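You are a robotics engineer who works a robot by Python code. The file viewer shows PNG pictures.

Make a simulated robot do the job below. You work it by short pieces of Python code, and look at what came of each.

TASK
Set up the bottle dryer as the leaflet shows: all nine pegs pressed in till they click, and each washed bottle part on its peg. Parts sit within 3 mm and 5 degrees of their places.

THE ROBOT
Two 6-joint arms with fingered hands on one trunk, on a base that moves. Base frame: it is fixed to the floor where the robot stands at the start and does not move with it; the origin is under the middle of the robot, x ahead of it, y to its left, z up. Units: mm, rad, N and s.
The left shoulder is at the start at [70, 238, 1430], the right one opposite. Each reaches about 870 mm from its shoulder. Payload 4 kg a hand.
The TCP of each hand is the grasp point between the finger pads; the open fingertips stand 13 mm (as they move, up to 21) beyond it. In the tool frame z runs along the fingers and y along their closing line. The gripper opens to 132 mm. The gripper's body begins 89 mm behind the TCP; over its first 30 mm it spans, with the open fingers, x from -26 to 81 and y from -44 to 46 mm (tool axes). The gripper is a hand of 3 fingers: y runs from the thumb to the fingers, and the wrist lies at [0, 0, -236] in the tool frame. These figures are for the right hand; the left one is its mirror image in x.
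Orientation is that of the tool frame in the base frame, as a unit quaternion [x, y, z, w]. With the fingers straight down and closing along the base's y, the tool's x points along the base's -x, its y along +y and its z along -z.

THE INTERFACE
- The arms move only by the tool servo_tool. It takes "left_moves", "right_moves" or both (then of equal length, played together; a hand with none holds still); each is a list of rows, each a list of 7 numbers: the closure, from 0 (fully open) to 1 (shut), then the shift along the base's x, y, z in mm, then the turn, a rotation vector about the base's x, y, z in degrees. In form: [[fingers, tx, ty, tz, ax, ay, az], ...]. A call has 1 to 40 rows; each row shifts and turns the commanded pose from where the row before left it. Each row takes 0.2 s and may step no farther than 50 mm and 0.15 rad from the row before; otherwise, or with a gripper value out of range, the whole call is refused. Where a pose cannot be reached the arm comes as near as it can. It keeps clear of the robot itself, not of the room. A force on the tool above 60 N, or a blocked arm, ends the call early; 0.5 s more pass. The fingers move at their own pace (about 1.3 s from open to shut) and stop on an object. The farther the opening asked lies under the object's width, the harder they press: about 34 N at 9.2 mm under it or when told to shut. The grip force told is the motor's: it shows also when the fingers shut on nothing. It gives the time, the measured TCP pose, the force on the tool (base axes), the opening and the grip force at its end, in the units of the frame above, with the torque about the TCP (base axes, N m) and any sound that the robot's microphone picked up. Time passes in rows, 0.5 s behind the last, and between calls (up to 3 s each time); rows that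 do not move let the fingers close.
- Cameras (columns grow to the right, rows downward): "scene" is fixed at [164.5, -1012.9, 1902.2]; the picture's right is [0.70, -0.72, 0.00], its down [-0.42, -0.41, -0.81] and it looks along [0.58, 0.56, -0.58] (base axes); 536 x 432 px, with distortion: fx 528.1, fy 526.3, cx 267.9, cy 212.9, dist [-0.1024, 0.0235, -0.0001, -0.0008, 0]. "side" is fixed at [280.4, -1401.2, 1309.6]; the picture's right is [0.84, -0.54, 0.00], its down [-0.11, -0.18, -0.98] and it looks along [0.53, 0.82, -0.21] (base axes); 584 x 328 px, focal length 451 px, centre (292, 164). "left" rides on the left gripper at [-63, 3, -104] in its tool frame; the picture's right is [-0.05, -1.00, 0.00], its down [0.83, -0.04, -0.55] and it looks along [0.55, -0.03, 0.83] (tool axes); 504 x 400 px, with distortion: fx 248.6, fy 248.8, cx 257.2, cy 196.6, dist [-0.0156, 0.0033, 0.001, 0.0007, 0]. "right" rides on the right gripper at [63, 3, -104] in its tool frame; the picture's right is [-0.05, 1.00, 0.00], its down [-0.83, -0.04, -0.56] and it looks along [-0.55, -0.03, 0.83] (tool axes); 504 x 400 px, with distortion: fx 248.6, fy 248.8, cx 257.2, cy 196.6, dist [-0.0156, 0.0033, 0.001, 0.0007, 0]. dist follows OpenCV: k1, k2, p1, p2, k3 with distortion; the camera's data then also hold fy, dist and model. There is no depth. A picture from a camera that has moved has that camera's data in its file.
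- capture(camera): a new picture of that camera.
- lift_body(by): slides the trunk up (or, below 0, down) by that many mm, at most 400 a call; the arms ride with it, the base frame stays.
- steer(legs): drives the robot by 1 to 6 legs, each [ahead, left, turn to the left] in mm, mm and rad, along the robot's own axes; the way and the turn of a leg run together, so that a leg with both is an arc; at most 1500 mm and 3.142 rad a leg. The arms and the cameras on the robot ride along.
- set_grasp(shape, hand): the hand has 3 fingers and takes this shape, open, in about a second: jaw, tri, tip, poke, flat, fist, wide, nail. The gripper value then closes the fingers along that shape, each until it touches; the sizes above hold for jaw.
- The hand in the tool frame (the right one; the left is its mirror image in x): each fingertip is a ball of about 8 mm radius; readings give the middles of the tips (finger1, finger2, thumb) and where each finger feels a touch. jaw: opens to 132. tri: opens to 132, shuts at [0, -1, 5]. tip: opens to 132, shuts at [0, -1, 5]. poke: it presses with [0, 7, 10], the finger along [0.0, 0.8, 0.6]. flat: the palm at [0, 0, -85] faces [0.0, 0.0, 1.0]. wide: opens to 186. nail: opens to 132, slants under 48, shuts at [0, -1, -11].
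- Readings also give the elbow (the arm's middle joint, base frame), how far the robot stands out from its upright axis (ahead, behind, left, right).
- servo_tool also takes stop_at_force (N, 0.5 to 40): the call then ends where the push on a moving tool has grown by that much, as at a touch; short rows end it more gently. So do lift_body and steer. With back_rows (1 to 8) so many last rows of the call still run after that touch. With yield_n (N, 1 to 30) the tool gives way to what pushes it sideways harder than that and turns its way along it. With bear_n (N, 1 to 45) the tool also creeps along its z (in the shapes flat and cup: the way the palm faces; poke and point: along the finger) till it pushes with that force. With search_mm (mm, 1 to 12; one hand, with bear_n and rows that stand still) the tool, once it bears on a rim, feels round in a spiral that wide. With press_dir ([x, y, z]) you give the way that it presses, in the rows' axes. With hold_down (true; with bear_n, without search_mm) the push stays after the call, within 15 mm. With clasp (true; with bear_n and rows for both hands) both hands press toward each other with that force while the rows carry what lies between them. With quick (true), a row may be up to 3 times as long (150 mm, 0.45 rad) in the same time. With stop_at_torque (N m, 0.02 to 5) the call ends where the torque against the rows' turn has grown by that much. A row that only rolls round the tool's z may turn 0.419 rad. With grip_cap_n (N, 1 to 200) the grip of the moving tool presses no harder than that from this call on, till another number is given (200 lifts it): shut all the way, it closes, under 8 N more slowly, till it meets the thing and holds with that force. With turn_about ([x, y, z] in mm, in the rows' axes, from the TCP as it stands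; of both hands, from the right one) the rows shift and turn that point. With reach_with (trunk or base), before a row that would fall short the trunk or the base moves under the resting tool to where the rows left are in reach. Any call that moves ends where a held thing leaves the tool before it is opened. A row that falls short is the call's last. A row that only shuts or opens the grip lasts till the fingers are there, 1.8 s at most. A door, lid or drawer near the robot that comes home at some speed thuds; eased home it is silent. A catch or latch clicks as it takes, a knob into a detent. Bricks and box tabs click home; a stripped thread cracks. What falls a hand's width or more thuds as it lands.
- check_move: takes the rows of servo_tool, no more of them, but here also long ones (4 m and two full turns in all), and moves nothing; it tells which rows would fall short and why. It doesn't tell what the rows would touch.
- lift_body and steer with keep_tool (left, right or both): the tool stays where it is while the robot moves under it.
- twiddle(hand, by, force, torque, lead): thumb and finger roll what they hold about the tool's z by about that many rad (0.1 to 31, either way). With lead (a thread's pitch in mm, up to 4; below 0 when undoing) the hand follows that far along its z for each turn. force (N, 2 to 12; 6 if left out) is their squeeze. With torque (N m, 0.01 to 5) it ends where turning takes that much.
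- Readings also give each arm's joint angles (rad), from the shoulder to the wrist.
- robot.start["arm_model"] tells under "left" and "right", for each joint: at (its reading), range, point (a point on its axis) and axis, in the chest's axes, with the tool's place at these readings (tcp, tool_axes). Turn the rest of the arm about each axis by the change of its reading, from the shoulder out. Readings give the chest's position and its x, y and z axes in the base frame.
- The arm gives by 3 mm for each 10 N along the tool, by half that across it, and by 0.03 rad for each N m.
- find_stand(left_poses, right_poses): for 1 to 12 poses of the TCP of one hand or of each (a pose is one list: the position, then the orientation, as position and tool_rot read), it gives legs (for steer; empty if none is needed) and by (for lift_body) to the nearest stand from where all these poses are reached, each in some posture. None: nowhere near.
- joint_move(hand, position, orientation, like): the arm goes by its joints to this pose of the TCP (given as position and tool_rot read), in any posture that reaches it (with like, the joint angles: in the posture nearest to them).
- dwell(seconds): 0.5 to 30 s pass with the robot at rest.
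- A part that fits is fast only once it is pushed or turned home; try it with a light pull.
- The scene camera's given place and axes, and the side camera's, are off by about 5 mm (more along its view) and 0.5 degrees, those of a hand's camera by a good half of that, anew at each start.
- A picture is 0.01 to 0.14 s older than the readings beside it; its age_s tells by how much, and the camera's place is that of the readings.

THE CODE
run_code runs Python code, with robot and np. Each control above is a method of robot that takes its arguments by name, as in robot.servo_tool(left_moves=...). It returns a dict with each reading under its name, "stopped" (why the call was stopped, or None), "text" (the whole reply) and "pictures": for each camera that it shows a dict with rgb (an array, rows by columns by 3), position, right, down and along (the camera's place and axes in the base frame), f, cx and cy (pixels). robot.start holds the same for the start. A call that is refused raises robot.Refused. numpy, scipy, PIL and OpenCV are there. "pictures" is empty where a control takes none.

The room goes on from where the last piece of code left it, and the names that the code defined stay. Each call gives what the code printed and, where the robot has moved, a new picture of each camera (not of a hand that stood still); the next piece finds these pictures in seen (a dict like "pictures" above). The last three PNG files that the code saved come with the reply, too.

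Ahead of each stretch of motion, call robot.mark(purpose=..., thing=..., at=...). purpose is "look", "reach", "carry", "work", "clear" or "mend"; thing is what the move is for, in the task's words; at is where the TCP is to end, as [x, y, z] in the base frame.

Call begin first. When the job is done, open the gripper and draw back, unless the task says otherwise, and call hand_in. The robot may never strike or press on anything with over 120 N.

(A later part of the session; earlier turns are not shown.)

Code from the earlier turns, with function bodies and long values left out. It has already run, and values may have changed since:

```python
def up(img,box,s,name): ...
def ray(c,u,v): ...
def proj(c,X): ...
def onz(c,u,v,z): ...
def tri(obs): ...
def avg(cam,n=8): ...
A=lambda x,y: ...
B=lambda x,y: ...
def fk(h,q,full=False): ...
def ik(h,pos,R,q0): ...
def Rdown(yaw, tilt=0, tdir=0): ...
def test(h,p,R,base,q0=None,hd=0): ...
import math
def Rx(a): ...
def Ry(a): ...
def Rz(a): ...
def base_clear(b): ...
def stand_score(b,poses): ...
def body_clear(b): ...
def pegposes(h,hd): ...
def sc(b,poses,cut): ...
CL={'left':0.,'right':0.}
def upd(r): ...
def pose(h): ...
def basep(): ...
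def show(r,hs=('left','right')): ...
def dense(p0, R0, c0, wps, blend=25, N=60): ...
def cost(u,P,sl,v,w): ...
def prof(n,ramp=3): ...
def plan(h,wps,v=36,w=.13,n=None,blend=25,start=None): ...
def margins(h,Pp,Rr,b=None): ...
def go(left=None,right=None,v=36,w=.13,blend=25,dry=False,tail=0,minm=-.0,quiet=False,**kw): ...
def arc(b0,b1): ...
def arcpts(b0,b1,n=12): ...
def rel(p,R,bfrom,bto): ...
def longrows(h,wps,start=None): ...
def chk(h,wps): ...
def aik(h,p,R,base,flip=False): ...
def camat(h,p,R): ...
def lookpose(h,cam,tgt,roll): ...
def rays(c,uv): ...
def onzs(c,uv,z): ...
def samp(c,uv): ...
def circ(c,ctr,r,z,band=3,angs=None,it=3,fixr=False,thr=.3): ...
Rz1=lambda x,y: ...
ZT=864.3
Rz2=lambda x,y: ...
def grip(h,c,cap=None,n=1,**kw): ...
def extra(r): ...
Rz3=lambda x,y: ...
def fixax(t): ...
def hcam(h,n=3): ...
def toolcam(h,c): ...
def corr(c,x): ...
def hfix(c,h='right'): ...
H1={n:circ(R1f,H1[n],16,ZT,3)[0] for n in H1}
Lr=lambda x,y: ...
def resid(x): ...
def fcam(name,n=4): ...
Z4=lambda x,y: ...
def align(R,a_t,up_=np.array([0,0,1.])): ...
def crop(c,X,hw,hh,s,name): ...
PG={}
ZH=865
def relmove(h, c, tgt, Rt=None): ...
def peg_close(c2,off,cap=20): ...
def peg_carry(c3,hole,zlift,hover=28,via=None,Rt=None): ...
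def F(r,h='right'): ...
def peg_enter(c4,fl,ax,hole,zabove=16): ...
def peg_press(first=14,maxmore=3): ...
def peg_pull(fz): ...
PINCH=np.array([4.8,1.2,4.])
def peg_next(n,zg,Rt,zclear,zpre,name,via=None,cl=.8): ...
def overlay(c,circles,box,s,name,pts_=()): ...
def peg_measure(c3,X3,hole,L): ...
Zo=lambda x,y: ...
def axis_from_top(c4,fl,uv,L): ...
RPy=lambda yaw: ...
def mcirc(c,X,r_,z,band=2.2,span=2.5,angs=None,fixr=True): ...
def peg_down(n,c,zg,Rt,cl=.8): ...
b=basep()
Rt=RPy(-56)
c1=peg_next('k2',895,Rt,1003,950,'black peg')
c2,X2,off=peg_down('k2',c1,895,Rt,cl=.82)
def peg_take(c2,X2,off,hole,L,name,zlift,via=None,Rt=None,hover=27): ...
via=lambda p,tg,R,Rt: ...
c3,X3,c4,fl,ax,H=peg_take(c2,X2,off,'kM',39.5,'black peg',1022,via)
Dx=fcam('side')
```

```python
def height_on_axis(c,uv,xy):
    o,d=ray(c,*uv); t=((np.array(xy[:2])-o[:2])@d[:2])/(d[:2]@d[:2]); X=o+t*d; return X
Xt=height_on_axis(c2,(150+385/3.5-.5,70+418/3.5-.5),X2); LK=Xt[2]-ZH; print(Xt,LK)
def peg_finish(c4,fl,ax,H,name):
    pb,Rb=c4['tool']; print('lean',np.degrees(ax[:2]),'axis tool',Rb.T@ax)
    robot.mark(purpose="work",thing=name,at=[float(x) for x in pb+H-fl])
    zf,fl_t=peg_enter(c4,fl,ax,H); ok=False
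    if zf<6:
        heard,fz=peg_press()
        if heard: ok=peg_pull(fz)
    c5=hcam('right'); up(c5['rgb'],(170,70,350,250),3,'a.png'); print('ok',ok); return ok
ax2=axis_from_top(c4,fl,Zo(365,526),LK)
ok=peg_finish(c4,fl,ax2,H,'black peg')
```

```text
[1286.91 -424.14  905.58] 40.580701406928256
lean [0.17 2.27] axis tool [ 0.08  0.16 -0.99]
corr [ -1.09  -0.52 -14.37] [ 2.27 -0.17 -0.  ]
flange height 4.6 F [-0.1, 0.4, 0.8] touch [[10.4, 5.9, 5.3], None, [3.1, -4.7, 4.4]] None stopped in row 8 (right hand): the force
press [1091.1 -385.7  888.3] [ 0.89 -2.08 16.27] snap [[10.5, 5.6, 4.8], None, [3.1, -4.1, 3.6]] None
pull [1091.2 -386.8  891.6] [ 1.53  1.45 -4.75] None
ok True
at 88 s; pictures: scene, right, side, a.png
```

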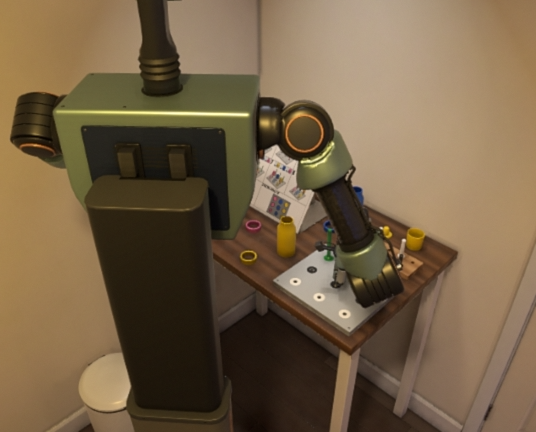

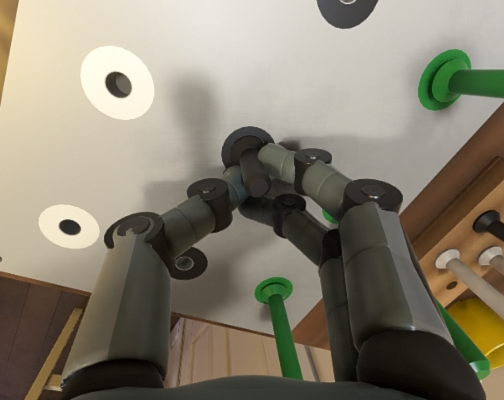

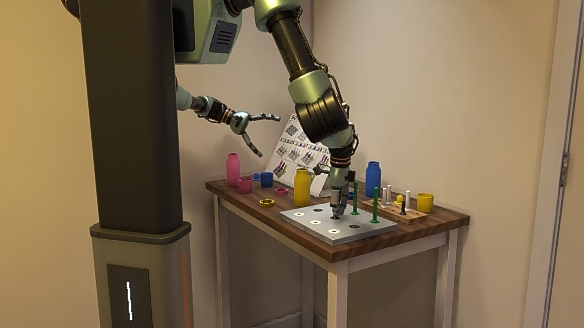

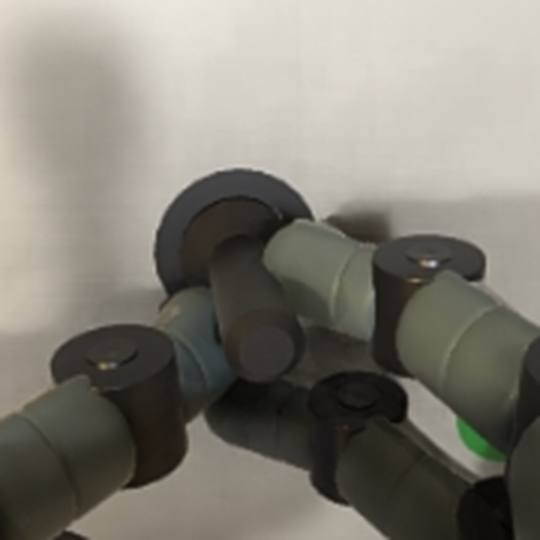

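```python
AXT=np.array([.055,.145,-.99]); AXT/=np.linalg.norm(AXT)
def peg_next(n,zg,Rt,zclear,zpre,name,via=None,cl=.8):
    robot.mark(purpose="clear",thing="peg",at=[float(x) for x in pose('right')[0]+[0,0,60]])
    r=grip('right',.8)
    t=np.array([*PG[n][:2],zpre-4])-Rt@PINCH
    robot.mark(purpose="reach",thing=name,at=[float(t[0]),float(t[1]),zg])
    p,R=pose('right')
    w=via(p,t,R,Rt)+[(t,Rt,cl)]
    r=go(right=w,blend=22)
    return hcam('right')
vback=lambda p,t,R,Rt:[((*p[:2],975),R,.8),((1115,p[1]+(t[1]-p[1])*.15,1003),R,.8),((1235,t[1],1003),Rt,.8),((*t[:2],975),Rt,.8)]
c1=peg_next('k1',895,RPy(-45),1003,950,'black peg',vback)
c2,X2,off=peg_down('k1',c1,895,RPy(-45),cl=.82)
import shutil; shutil.copy('a.png','b.png')
if np.linalg.norm((off-PINCH)[:2])<3:
    c3,X3,c4,fl,ax,H=peg_take(c2,X2,off,'kL',LK,'black peg',1022,via)
```

```text
right rows 12 min margin 0.482 at 8 q end [ 0.35  0.5   0.    1.07  0.57 -1.36 -0.32] elbow [ 995. -510. 1237.]
t 92.5 stopped: None base [ 589.9 -341.4   40.7 1490.1]
  right [1292.8 -345.3  951.6] z [0.061, 0.143, -0.988] x [-0.708, 0.704, 0.058] F [0.1, -0.4, 0.2] M [0.02, -0.01, -0.02] gap 27.5 grip 0.0
     q [0.321, 0.517, 0.0, 1.129, 0.59, -1.377, -0.3] tips [[12.0, 20.8, 4.7], [-11.7, 20.7, 5.6], [0.0, -23.1, 4.1]]
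  + right joints allow a turn about the tool's z of [3.316, -2.618]
pre [1289.2  -341.09  865.  ] 0.09 [-0.88 -0.24  0.  ]
flange [1288.32 -341.5   865.  ] 0.09 peg in tool [4.77 0.47 4.37] TCP [1291.08 -345.8   894.09] F [0.0, -0.3, 1.2] None None
gap 5.5 grip 14.1 tips [[12.3, 12.7, 5.2], [-12.0, 6.2, 5.1], [-0.8, -13.4, 3.8]] touch [[8.0, 6.0, 3.8], None, [4.2, -5.5, 4.7]] F [-0.2, 0.4, -0.5] None None
right rows 14 min margin 0.317 at 9 q end [-0.12  0.23  0.    1.71  0.29 -1.44 -0.04] elbow [ 841. -537. 1178.]
t 99.2 stopped: None base [ 589.9 -341.4   40.7 1490.1]
  right [1094.7 -295.3  921.3] z [0.066, 0.139, -0.988] x [-0.708, 0.704, 0.051] F [-0.3, 0.4, -0.4] M [0.03, -0.02, -0.01] gap 3.5 grip 19.9
     q [-0.138, 0.241, 0.0, 1.733, 0.295, -1.443, -0.037] tips [[12.3, 12.7, 5.2], [-11.9, -1.1, 1.4], [-0.2, -8.1, 3.5]]
  + right_touch [[9.1, 8.1, 4.6], None, [1.7, -3.0, 3.7]]
  + right joints allow a turn about the tool's z of [2.967, -2.967]
flange [1093.63 -291.22  891.41] 0.19 moved in hand [-0.84  2.2   0.28] lean [-1.61 -0.62] hole [1090.43 -289.94  864.3 ] 0.06 [-0.47  1.2   0.  ]
at 99 s; pictures: scene, right, side, b.png, a.png
```

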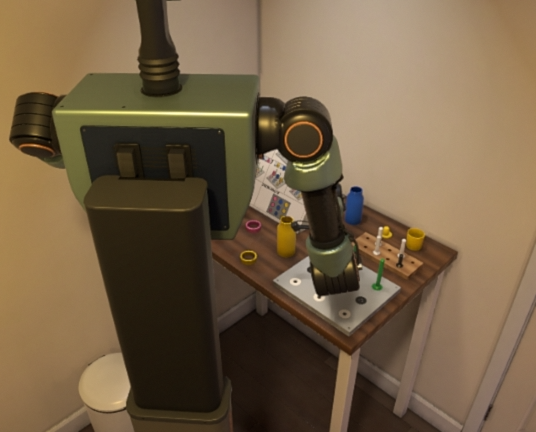

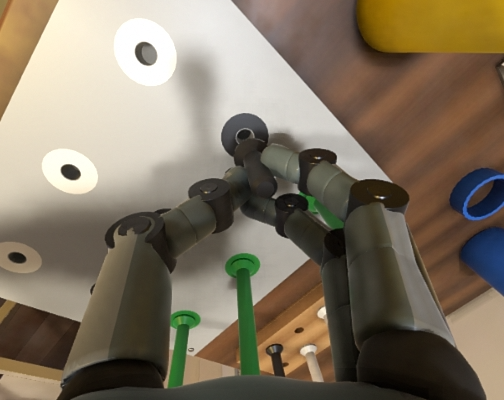

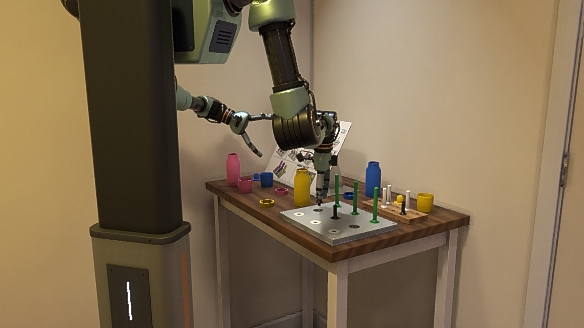

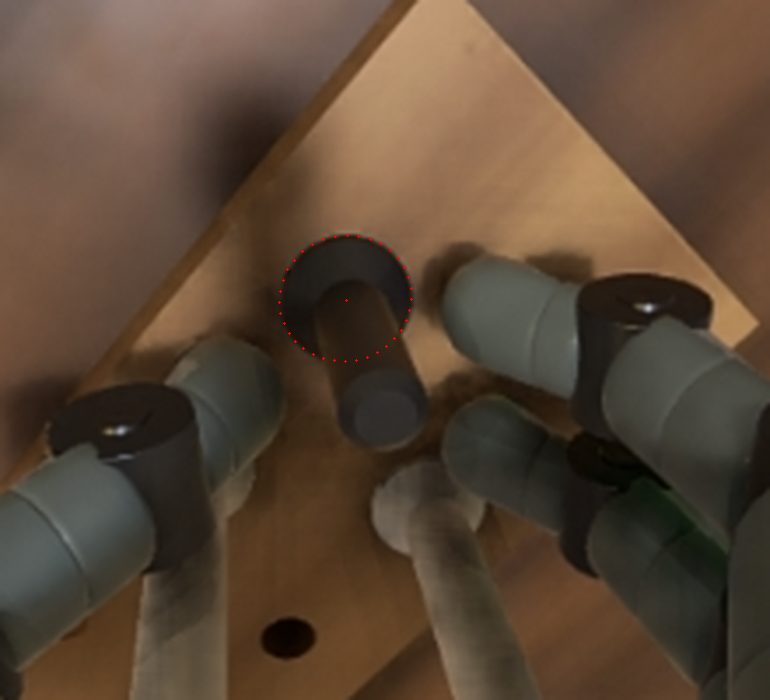

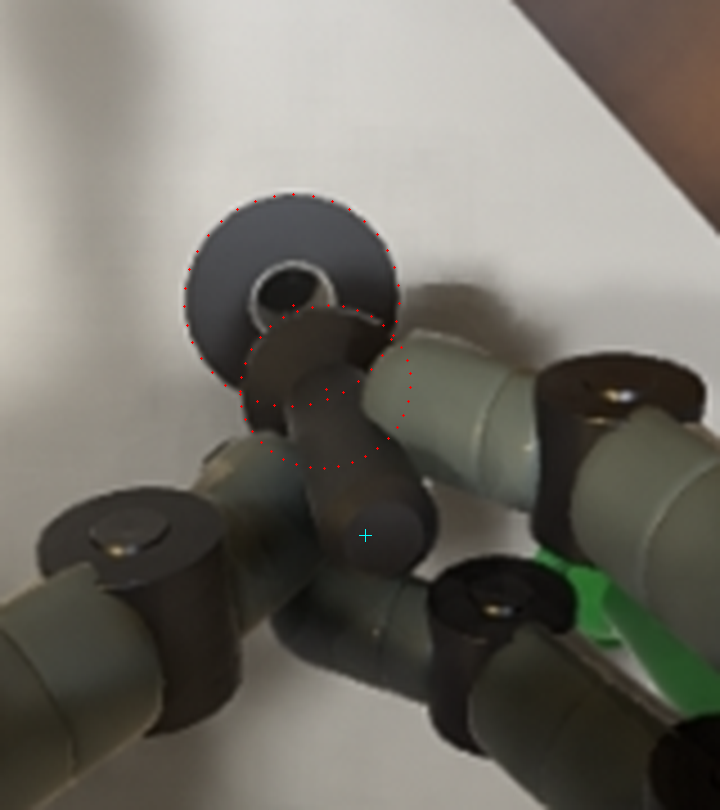

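```python
ok=peg_finish(c4,fl,axis_from_top(c4,fl,Zo(383,537),LK),H,'black peg')
b=basep()
for y in (10,0,-10):
  print(y,[round(aik('right',np.array(p),RPy(y),b)[1],2) for p in [(1290,-470,895),(1215,-470,1022),(1140,-450,1022),(1110,-445,1020),(1095,-465,985),(1093,-473,950),(1093,-473,892)]])
```

```text
lean [0.5  0.66] axis tool [ 0.05  0.16 -0.99]
corr [ -3.46   0.94 -11.16] [ 0.66 -0.5  -0.  ]
flange height 5.2 F [0.4, 0.6, 1.0] touch [[8.9, 7.8, 3.8], None, [1.5, -3.0, 3.2]] None stopped in row 8 (right hand): the force
press [1091.5 -294.9  892.1] [ 0.99 -2.94 15.22] snap [[9.4, 8.2, 4.5], None, [1.7, -2.3, 4.3]] None
pull [1091.6 -294.2  893.8] [ 1.78 -1.23 -2.6 ] None
ok True
10 [0.23, 0.33, 0.2, 0.15, 0.22, 0.38, 0.61]
0 [0.29, 0.3, 0.16, 0.1, 0.19, 0.37, 0.6]
-10 [0.36, 0.28, 0.12, 0.06, 0.16, 0.35, 0.6]
at 104 s; pictures: scene, right, side, a.png
```

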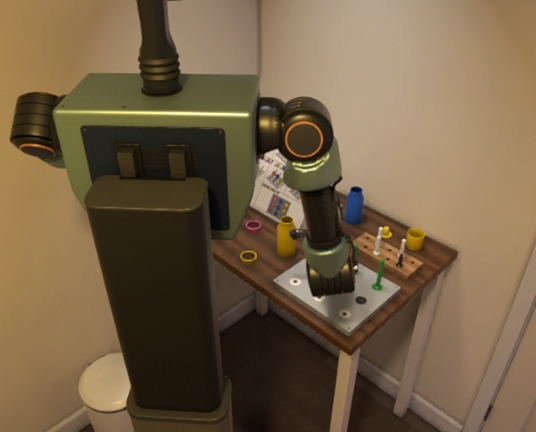

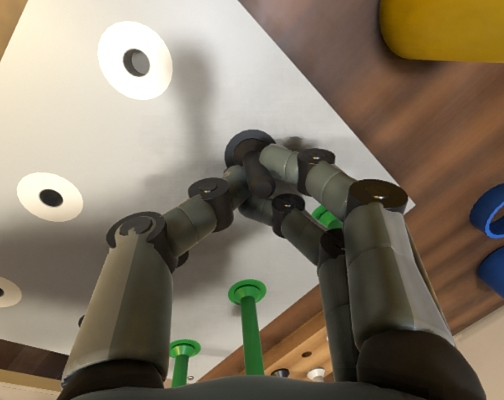

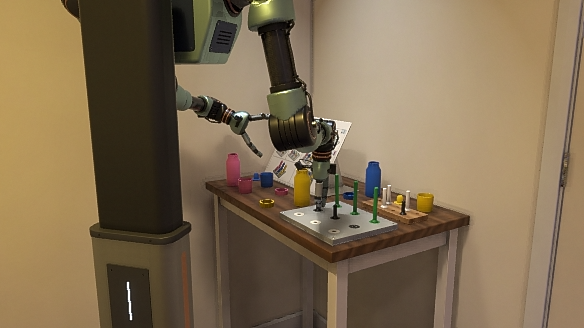

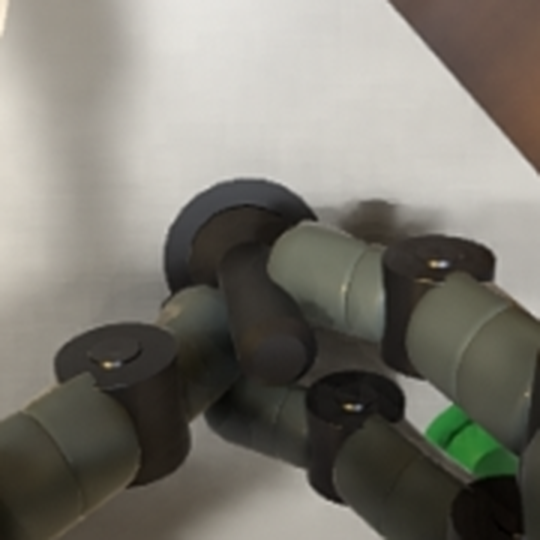

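```python
c1=peg_next('k3',895,RPy(10),1003,950,'black peg',vback)
c2,X2,off=peg_down('k3',c1,895,RPy(10),cl=.82)
shutil.copy('a.png','b.png')
via3=lambda p,tg,R,Rt:[((*p[:2],965),R,1),((1220,-455,1020),R,1),((1120,-440,1018),Rt,1),((tg[0],tg[1]+8,980),Rt,1)]
if np.linalg.norm((off-PINCH)[:2])<3:
    c3,X3,c4,fl,ax,H=peg_take(c2,X2,off,'kR',LK,'black peg',1022,via3)
```

```text
right rows 16 min margin 0.372 at 0 q end [ 0.32  0.71  0.    0.9   0.84 -1.41 -1.49] elbow [1015. -566. 1269.]
t 110.0 stopped: None base [ 589.9 -341.4   40.7 1489.4]
  right [1293.9 -470.   950.7] z [-0.078, 0.133, -0.988] x [-0.983, -0.177, 0.053] F [-0.2, 0.0, 0.4] M [0.0, 0.0, 0.02] gap 27.3 grip 0.1
     q [0.281, 0.73, 0.0, 0.946, 0.864, -1.41, -1.47] tips [[11.3, 21.3, 4.6], [-12.4, 21.4, 5.2], [0.8, -22.9, 4.1]]
  + right joints allow a turn about the tool's z of [4.363, -1.396]
pre [1286.8  -465.67  865.  ] 0.07 [-1.23  1.76  0.  ]
flange [1286.42 -464.51  865.  ] 0.09 peg in tool [3.26 0.44 4.3 ] TCP [1290.04 -464.94  893.03] F [0.1, -0.5, 0.7] None None
gap 5.0 grip 19.3 tips [[11.7, 11.2, 5.4], [-11.7, 3.7, 3.8], [0.0, -11.9, 3.3]] touch [[9.4, 4.7, 3.7], None, [4.3, -6.7, 4.0]] F [-0.4, 0.6, -0.4] None None
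right rows 14 min margin 0.165 at 0 q end [-0.45  0.83  0.    1.71  0.94 -1.18 -0.98] elbow [ 901. -698. 1281.]
t 116.1 stopped: None base [ 589.9 -341.4   40.7 1489.7]
  right [1092.6 -472.3  921.2] z [-0.08, 0.133, -0.988] x [-0.983, -0.176, 0.056] F [0.0, 0.3, 0.4] M [-0.01, -0.04, -0.01] gap 1.9 grip 20.5
     q [-0.49, 0.855, 0.0, 1.744, 0.958, -1.152, -0.956] tips [[12.3, 11.6, 6.0], [-11.7, -2.1, 0.8], [0.4, -9.1, 3.2]]
  + right_touch [[7.9, 6.9, 5.5], None, [2.2, -4.2, 4.5]]
  + right joints allow a turn about the tool's z of [3.84, -1.92]
flange [1088.81 -471.35  894.66] 0.19 moved in hand [-0.93  0.81  0.07] lean [-0.77  0.81] hole [1088.78 -468.43  864.3 ] 0.08 [0.1  2.34 0.  ]
at 116 s; pictures: scene, right, side, b.png, a.png
```

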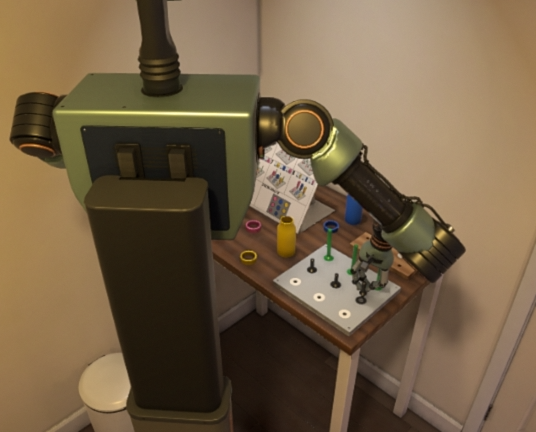

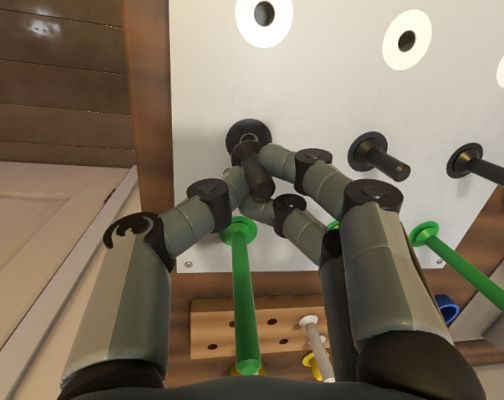

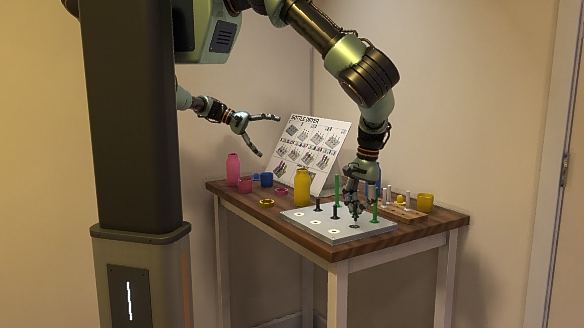

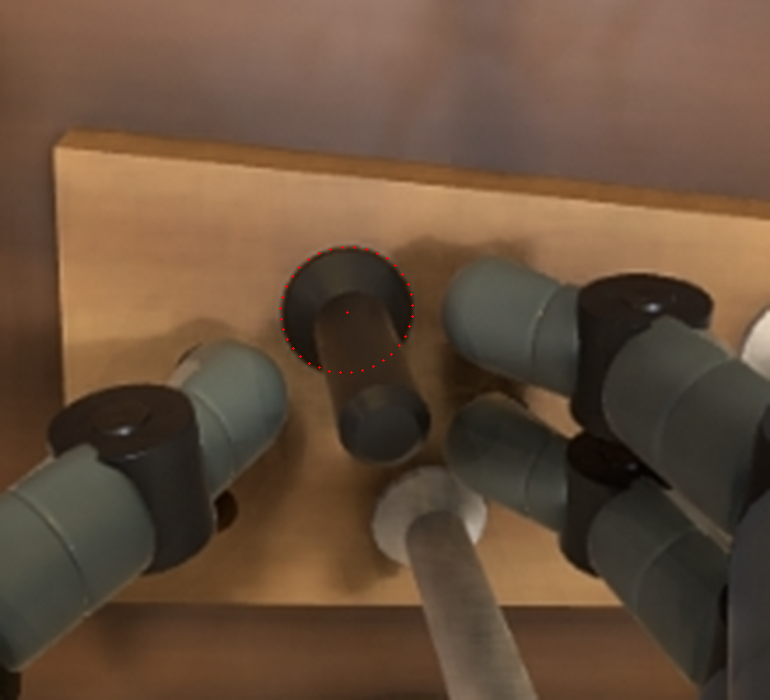

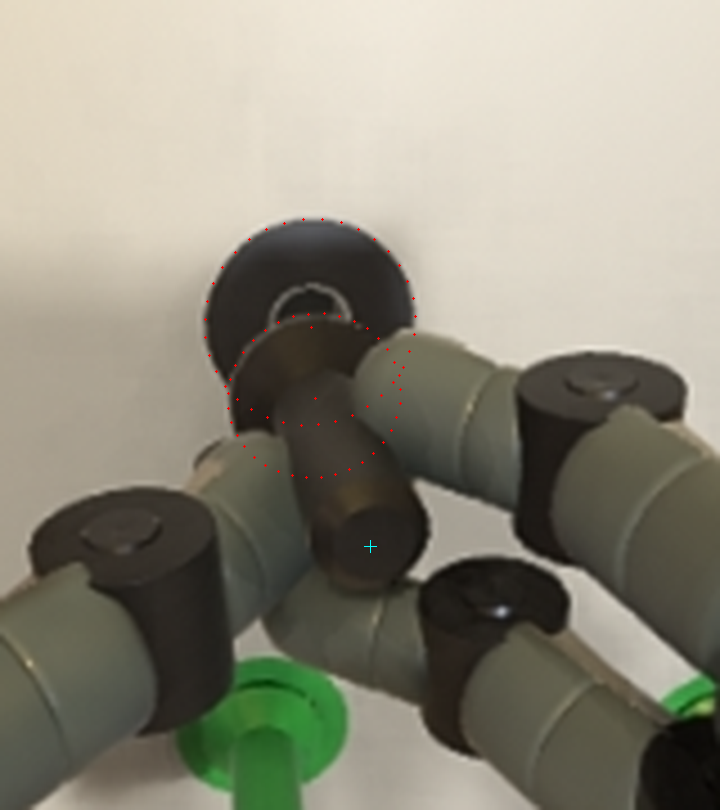

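```python
ok=peg_finish(c4,fl,axis_from_top(c4,fl,Zo(373,542),LK),H,'black peg')
b=basep()
for y in (10,-10,-30):
  print(y,'pick',[round(aik('right',np.array([*PG[n][:2],908])-RPy(y)@PINCH,RPy(y),b)[1],2) for n in ('w2','w3','w1')])
  print(y,[round(aik('right',np.array(p),RPy(y),b)[1],2) for p in [(1215,-425,1030),(1140,-425,1030),(1100,-425,1010),(1060,-430,985),(1030,-460,965),(1021,-472,940),(1021,-472,908)]])
  print(y,[round(aik('right',np.array(p),RPy(y),b)[1],2) for p in [(1215,-337,1030),(1140,-337,1030),(1100,-337,1010),(1060,-330,985),(1030,-300,965),(1023,-293,940),(1023,-293,908)]])
```

```text
lean [-1.51  1.1 ] axis tool [ 0.08  0.17 -0.98]
corr [  0.68   2.4  -14.5 ] [1.1  1.51 0.  ]
flange height 6.2 F [-0.2, -1.2, 0.7] touch [[9.6, 5.6, 5.5], None, [1.8, -4.7, 4.5]] None stopped in row 7 (right hand): the force
ok False
10 pick [0.28, -0.16, -0.22]
10 [0.47, 0.31, 0.34, 0.4, 0.33, 0.42, 0.51]
10 [0.29, 0.29, 0.32, 0.34, 0.32, 0.33, 0.31]
-10 pick [0.42, -0.05, -0.1]
-10 [0.43, 0.25, 0.29, 0.37, 0.3, 0.39, 0.47]
-10 [0.35, 0.35, 0.37, 0.39, 0.37, 0.32, 0.3]
-30 pick [0.53, 0.15, 0.01]
-30 [0.4, 0.22, 0.27, 0.37, 0.3, 0.36, 0.44]
-30 [0.39, 0.38, 0.4, 0.42, 0.35, 0.29, 0.28]
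at 118 s; pictures: scene, right, side, a.png
```

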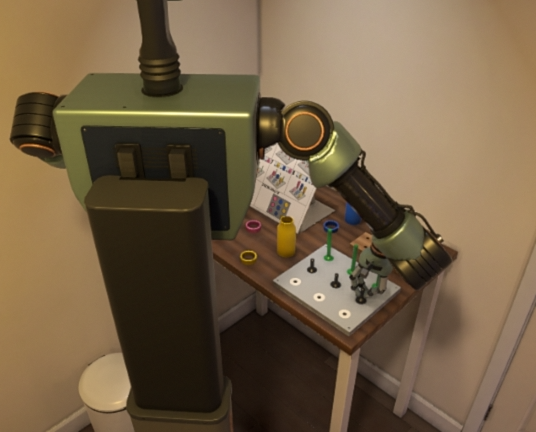

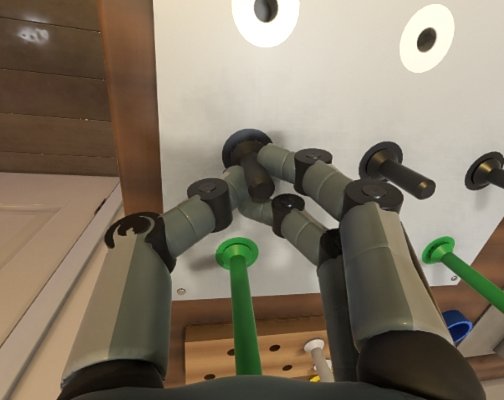

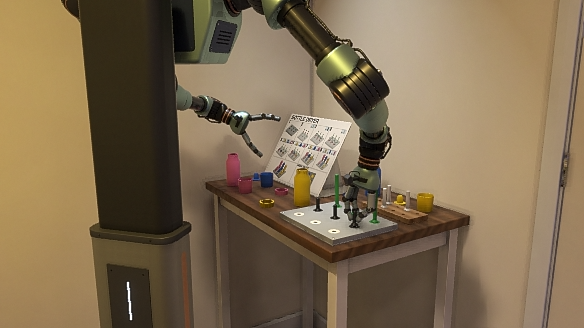

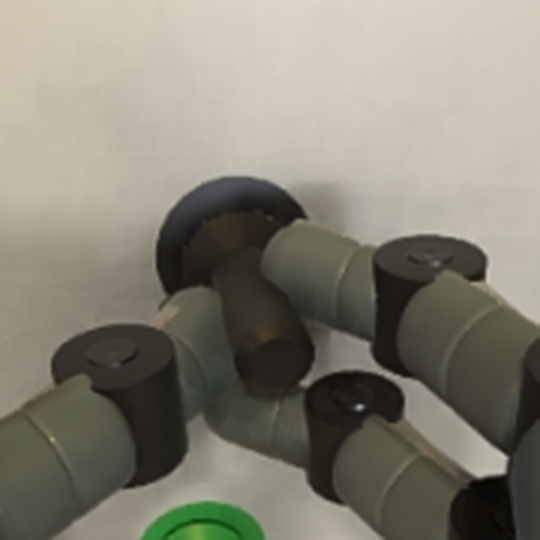

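```python
heard,fz=peg_press(15)
if heard: print(peg_pull(fz))
def peg_finish(c4,fl,ax,H,name):
    pb,Rb=c4['tool']; print('lean',np.degrees(ax[:2]),'axis tool',Rb.T@ax)
    robot.mark(purpose="work",thing=name,at=[float(x) for x in pb+H-fl])
    zf,fl_t=peg_enter(c4,fl,ax,H); ok=False
    if zf<8:
        heard,fz=peg_press()
        if heard: ok=peg_pull(fz)
    print('ok',ok); return ok
```

```text
press [1094.1 -468.5  889.3] [-1.58 -3.54 19.85] snap [[9.5, 7.3, 4.2], None, [1.0, -2.8, 3.1]] None
pull [1093.5 -470.7  892. ] [-0.73  0.29 -8.29] None
True
at 121 s; pictures: scene, right, side
```

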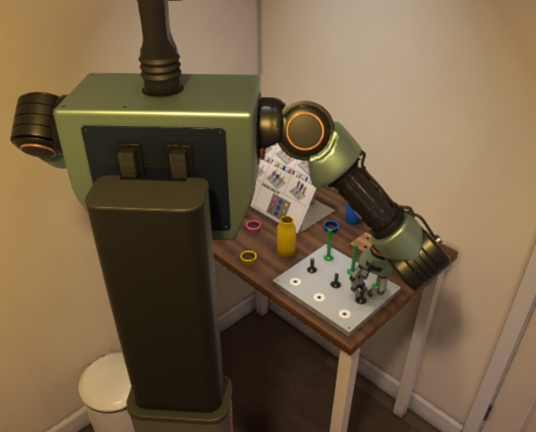

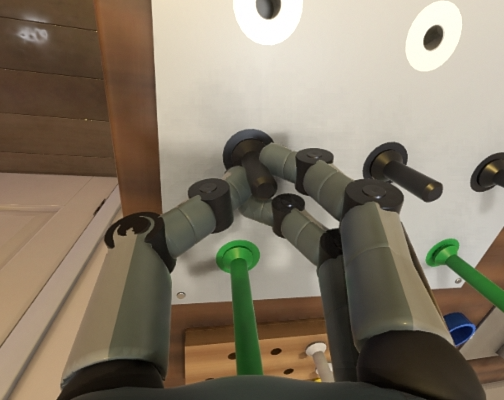

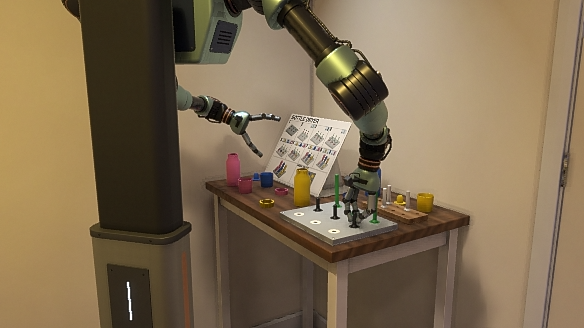

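```python
vb=lambda p,t,R,Rt:[((*p[:2],960),R,.8),((1118,-440,1003),R,.8),((1235,t[1],1003),Rt,.8),((*t[:2],985),Rt,.8)]
c1=peg_next('w2',910,RPy(10),1003,962,'white peg',vb)
c2,X2,off=peg_down('w2',c1,910,RPy(10),cl=.82)
shutil.copy('a.png','b.png')
viaw=lambda yl:(lambda p,tg,R,Rt:[((*p[:2],975),R,1),((1225,yl,1012),R,1),((1120,yl,1010),Rt,1),((1055,(yl+tg[1])/2,985),Rt,1)])
if np.linalg.norm((off-PINCH)[:2])<3:
    c3,X3,c4,fl,ax,H=peg_take(c2,X2,off,'wR',62,'white peg',1022,viaw(-425))
```

```text
right rows 12 min margin 0.306 at 4 q end [ 0.44  0.57  0.    0.92  0.67 -1.47 -1.39] elbow [1020. -514. 1260.]
t 126.4 stopped: None base [ 589.9 -341.4   40.7 1489.2]
  right [1296.6 -383.   964. ] z [-0.086, 0.132, -0.987] x [-0.982, -0.18, 0.061] F [-0.7, -0.6, -0.1] M [0.04, -0.02, 0.01] gap 26.4 grip 0.1
     q [0.419, 0.583, 0.0, 0.958, 0.684, -1.494, -1.37] tips [[12.1, 21.0, 4.6], [-12.0, 21.4, 5.2], [-0.6, -23.0, 4.1]]
  + right joints allow a turn about the tool's z of [4.363, -1.571]
pre [1289.48 -381.65  865.  ] 0.09 [0.05 1.56 0.  ]
flange [1288.98 -380.66  865.  ] 0.07 peg in tool [4.91 2.86 4.73] TCP [1294.66 -383.19  908.85] F [0.5, 0.2, -0.3] None None
gap 6.2 grip 12.1 tips [[12.4, 11.5, 5.4], [-11.7, 5.5, 4.7], [-0.2, -13.7, 4.2]] touch None F [0.2, 0.1, 0.1] None None
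Traceback (most recent call last):
  File "code50", line 8, in <module>
    c3,X3,c4,fl,ax,H=peg_take(c2,X2,off,'wR',62,'white peg',1022,viaw(-425))
                     ~~~~~~~~^^^^^^^^^^^^^^^^^^^^^^^^^^^^^^^^^^^^^^^^^^^^^^^
  File "code43", line 7, in peg_take
    assert t and t[0] and t[2]
           ^^^^^^^^^^^^^^^^^^^
AssertionError
at 129 s; pictures: scene, right, side, a.png, b.png
```

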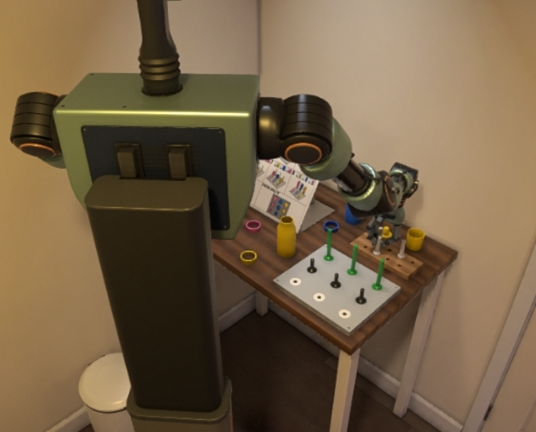

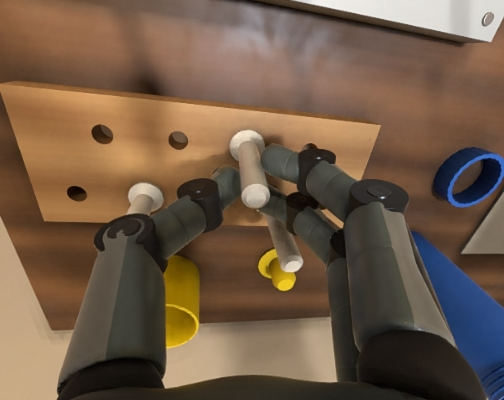

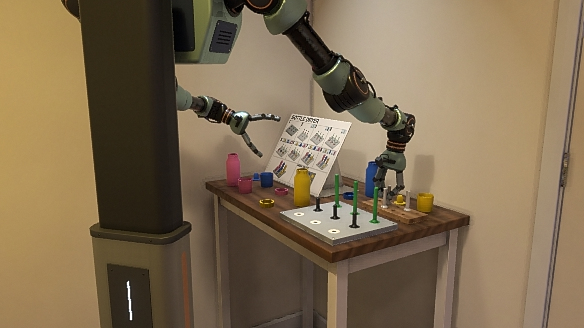

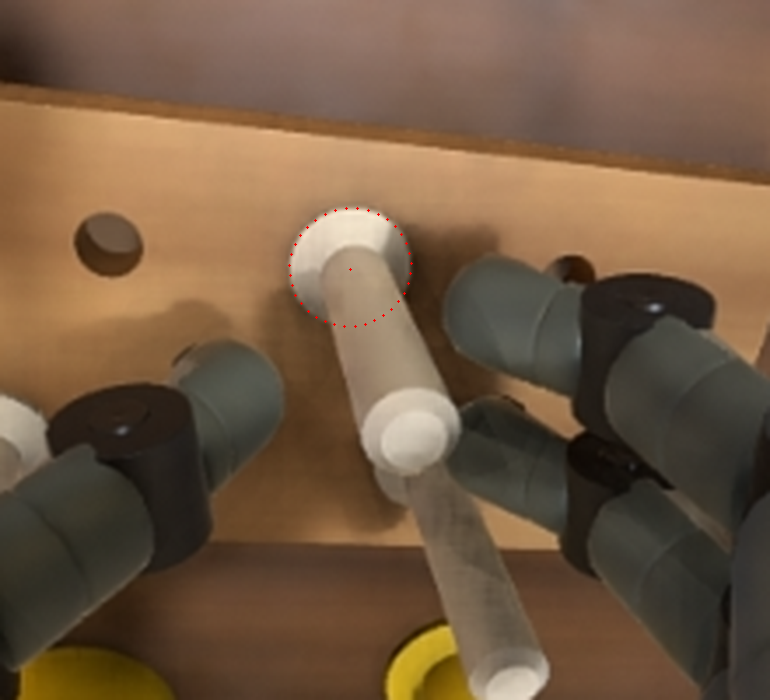

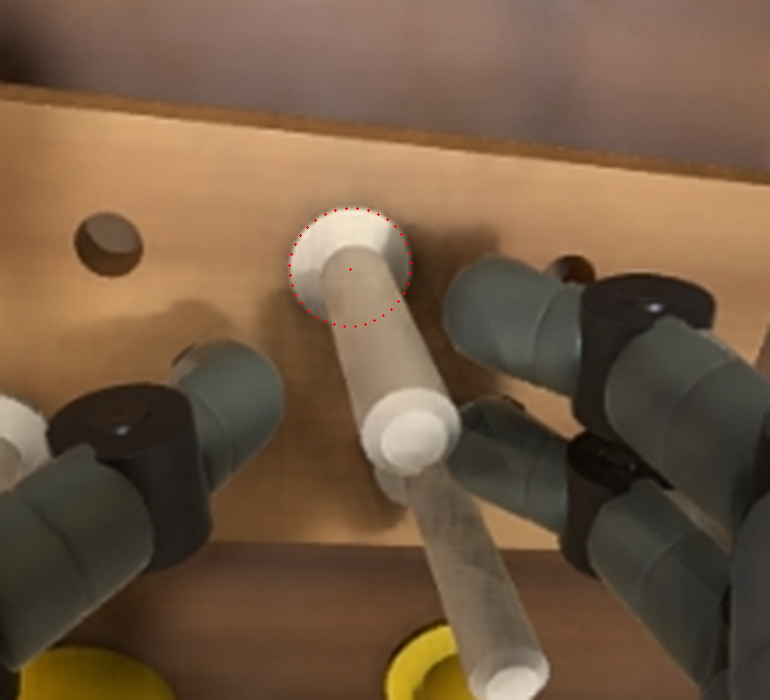

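```python
r=upd(robot.dwell(seconds=.5)); print(r['right_finger_gap'],r['right_finger_force'],r['right_fingertips'],r.get('right_touch'))
Xt=height_on_axis(c2,(150+414/3.5-.5,70+438/3.5-.5),X2); LW=Xt[2]-ZH; print(Xt,LW)
def peg_close(c2,off,cap=20):
    d=c2['tool'][1]@(off-PINCH); d[2]=0
    r=upd(robot.servo_tool(right_moves=[[.84,float(d[0]),float(d[1]),0,0,0,0],[1,0,0,0,0,0,0],[1,0,0,0,0,0,0],[1,0,0,0,0,0,0]],grip_cap_n=cap)); CL['right']=1
    print('gap',r['right_finger_gap'],'grip',r['right_finger_force'],'touch',r.get('right_touch'),'F',r['right_ft_force'],r.get('heard'),r['stopped'])
    return r
def peg_take(c2,X2,off,hole,L,name,zlift,via=None,Rt=None,hover=27,closed=None):
    r=closed or peg_close(c2,off)
    c3=hcam('right'); Rb=c3['tool'][1]; yaw=math.degrees(math.atan2(Rb[1,0],Rb[0,0]))
    X3=circ(c3,X2,11,ZH,2.5,angs=yaw+np.r_[-105:106:5],fixr=True)[0]
    t=r.get('right_touch')
    assert t and t[0] and t[2]
    p,R=pose('right'); Rt=R if Rt is None else Rt
    fl0=Rb.T@(X3-c3['tool'][0]); tg=np.array([*H1[hole][:2],ZT+hover])-Rt@fl0
    robot.mark(purpose="carry",thing=name,at=[float(tg[0]),float(tg[1]),float(tg[2]-hover)])
    w=[((*p[:2],p[2]+25),R,1)]+via(p,tg,R,Rt)+[(tg+[0,0,25],Rt,1),(tg,Rt,1)]
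    r=go(right=w,v=32,blend=24)
    return (c3,X3)+peg_measure(c3,X3,hole,L)
c3,X3,c4,fl,ax,H=peg_take(c2,X2,off,'wR',LW,'white peg',1022,viaw(-425),closed=r)
```

```text
5.3 20.0 [[12.1, 11.4, 5.0], [-12.3, -1.6, 1.1], [-1.1, -8.8, 1.6]] [[9.6, 7.6, 3.8], None, [2.9, -3.7, 3.3]]
[1288.79 -380.23  927.18] 62.17958084566294
right rows 15 min margin 0.276 at 0 q end [-0.69  0.89  0.    1.97  0.86 -1.09 -0.76] elbow [ 882. -733. 1316.]
t 133.0 stopped: None base [ 589.9 -341.4   40.7 1490.2]
  right [1021.6 -470.3  935.9] z [-0.073, 0.13, -0.989] x [-0.983, -0.177, 0.05] F [-0.8, 1.0, 0.6] M [-0.01, 0.01, 0.01] gap 4.9 grip 20.1
     q [-0.714, 0.913, 0.0, 1.986, 0.862, -1.07, -0.742] tips [[12.1, 11.4, 5.0], [-12.3, -1.6, 1.1], [-0.1, -8.3, 1.3]]
  + right_touch [[8.2, 7.6, 3.5], None, [2.6, -3.7, 3.7]]
  + right joints allow a turn about the tool's z of [3.665, -2.269]
flange [1018.18 -469.68  892.16] 0.14 moved in hand [-0.35  0.37  0.04] lean [-1.47  0.66] hole [1016.41 -467.5   864.3 ] 0.08 [-0.31  2.25  0.  ]
at 133 s; pictures: scene, right, side, a.png
```

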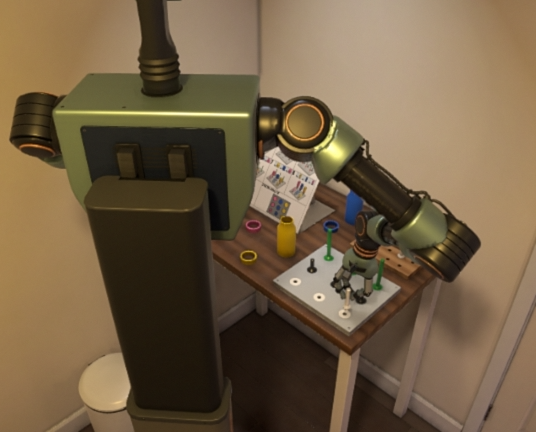

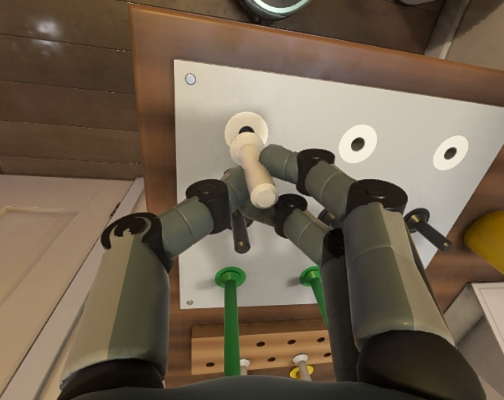

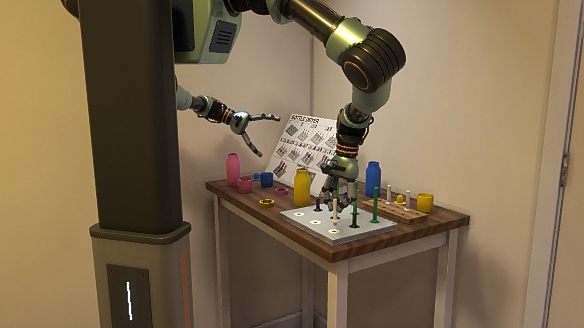

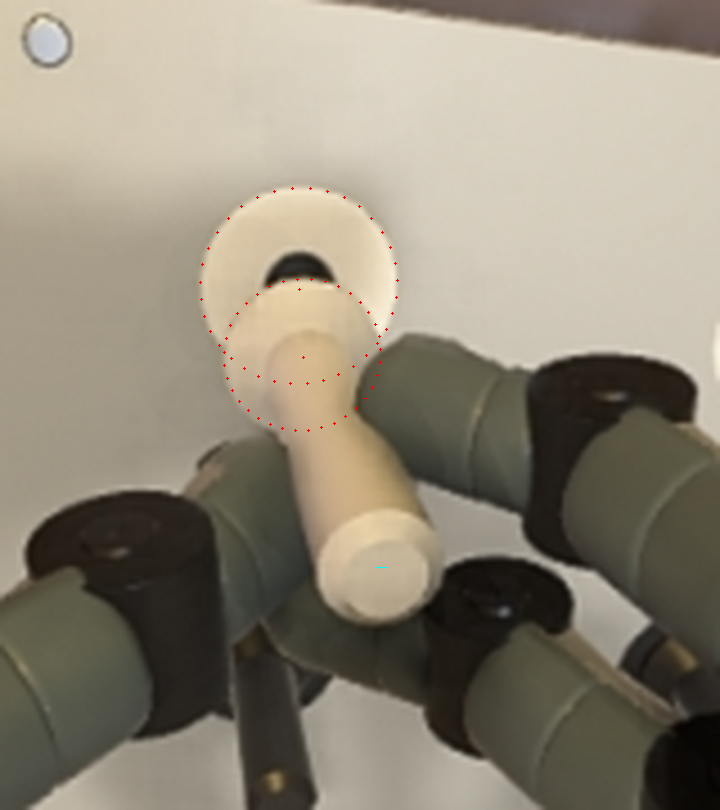

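```python
ok=peg_finish(c4,fl,axis_from_top(c4,fl,Zo(386,575),LW),H,'white peg')
if ok:
    vb=lambda p,t,R,Rt:[((*p[:2],955),R,.8),((1065,-440,990),R,.8),((1125,-428,1003),R,.8),((1250,-435,1003),Rt,.8),((*t[:2],985),Rt,.8)]
    c1=peg_next('w3',910,RPy(-50),1003,962,'white peg',vb)
    c2,X2,off=peg_down('w3',c1,910,RPy(-50),cl=.82)
    shutil.copy('a.png','b.png')
    if np.linalg.norm((off-PINCH)[:2])<3:
        c3,X3,c4,fl,ax,H=peg_take(c2,X2,off,'wM',LW,'white peg',1022,viaw(-428))
```

```text
lean [-0.76  1.17] axis tool [ 0.06  0.16 -0.98]
corr [ -1.19   1.28 -11.94] [ 1.17  0.76 -0.  ]
flange height 5.6 F [1.0, -0.1, -1.1] touch [[8.2, 7.0, 3.9], None, [1.9, -3.7, 2.8]] None stopped in row 8 (right hand): the force
press [1021.4 -466.5  905.2] [ 2.19 -1.85 15.64] snap [[8.4, 6.9, 2.9], None, [2.1, -3.4, 2.7]] None
pull [1019.8 -467.5  908.5] [ 0.87  0.96 -5.06] None
ok True
right rows 18 min margin 0.292 at 4 q end [ 0.33  0.7   0.    0.95  0.78 -1.3  -0.4 ] elbow [1015. -563. 1268.]
t 144.4 stopped: None base [ 589.9 -341.4   40.7 1491.1]
  right [1330.3 -453.2  963.5] z [0.074, 0.131, -0.989] x [-0.647, 0.761, 0.052] F [-1.2, -0.6, -0.9] M [0.0, -0.01, 0.0] gap 25.3 grip 0.1
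     q [0.286, 0.724, 0.0, 1.007, 0.799, -1.307, -0.374] tips [[12.0, 21.9, 5.6], [-11.6, 21.4, 4.9], [0.5, -21.9, 4.1]]
  + right joints allow a turn about the tool's z of [3.316, -2.618]
pre [1327.04 -446.39  865.  ] 0.08 [-1.82  1.25  0.  ]
flange [1326.48 -447.26  865.  ] 0.06 peg in tool [4.96 0.29 4.37] TCP [1329.07 -451.84  908.7 ] F [0.8, -0.4, 0.0] None None
gap 4.2 grip 9.9 touch [[10.5, 8.5, 5.3], None, [4.4, -4.2, 4.3]] F [0.9, 0.3, 0.0] None None
right rows 16 min margin 0.316 at 10 q end [-0.51  0.43  0.    2.03  0.4  -1.32  0.2 ] elbow [ 799. -654. 1224.]
t 151.3 stopped: None base [ 589.9 -341.4   40.7 1490. ]
  right [1019.7 -384.2  935.9] z [0.081, 0.134, -0.988] x [-0.639, 0.768, 0.052] F [-0.4, -0.4, 0.3] M [0.0, -0.01, 0.02] gap 2.6 grip 20.5
     q [-0.531, 0.44, 0.0, 2.053, 0.396, -1.326, 0.216] tips [[11.8, 12.1, 4.8], [-12.3, -1.1, 0.7], [-0.8, -8.0, 3.4]]
  + right_touch [[9.6, 7.1, 4.6], None, [2.2, -2.8, 2.8]]
  + right joints allow a turn about the tool's z of [2.793, -3.142]
flange [1018.95 -379.46  892.35] 0.13 moved in hand [0.14 0.36 0.06] lean [-0.36  0.11] hole [1017.33 -378.39  864.3 ] 0.07 [-0.73  1.24  0.  ]
at 151 s; pictures: scene, right, side, b.png, a.png
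```

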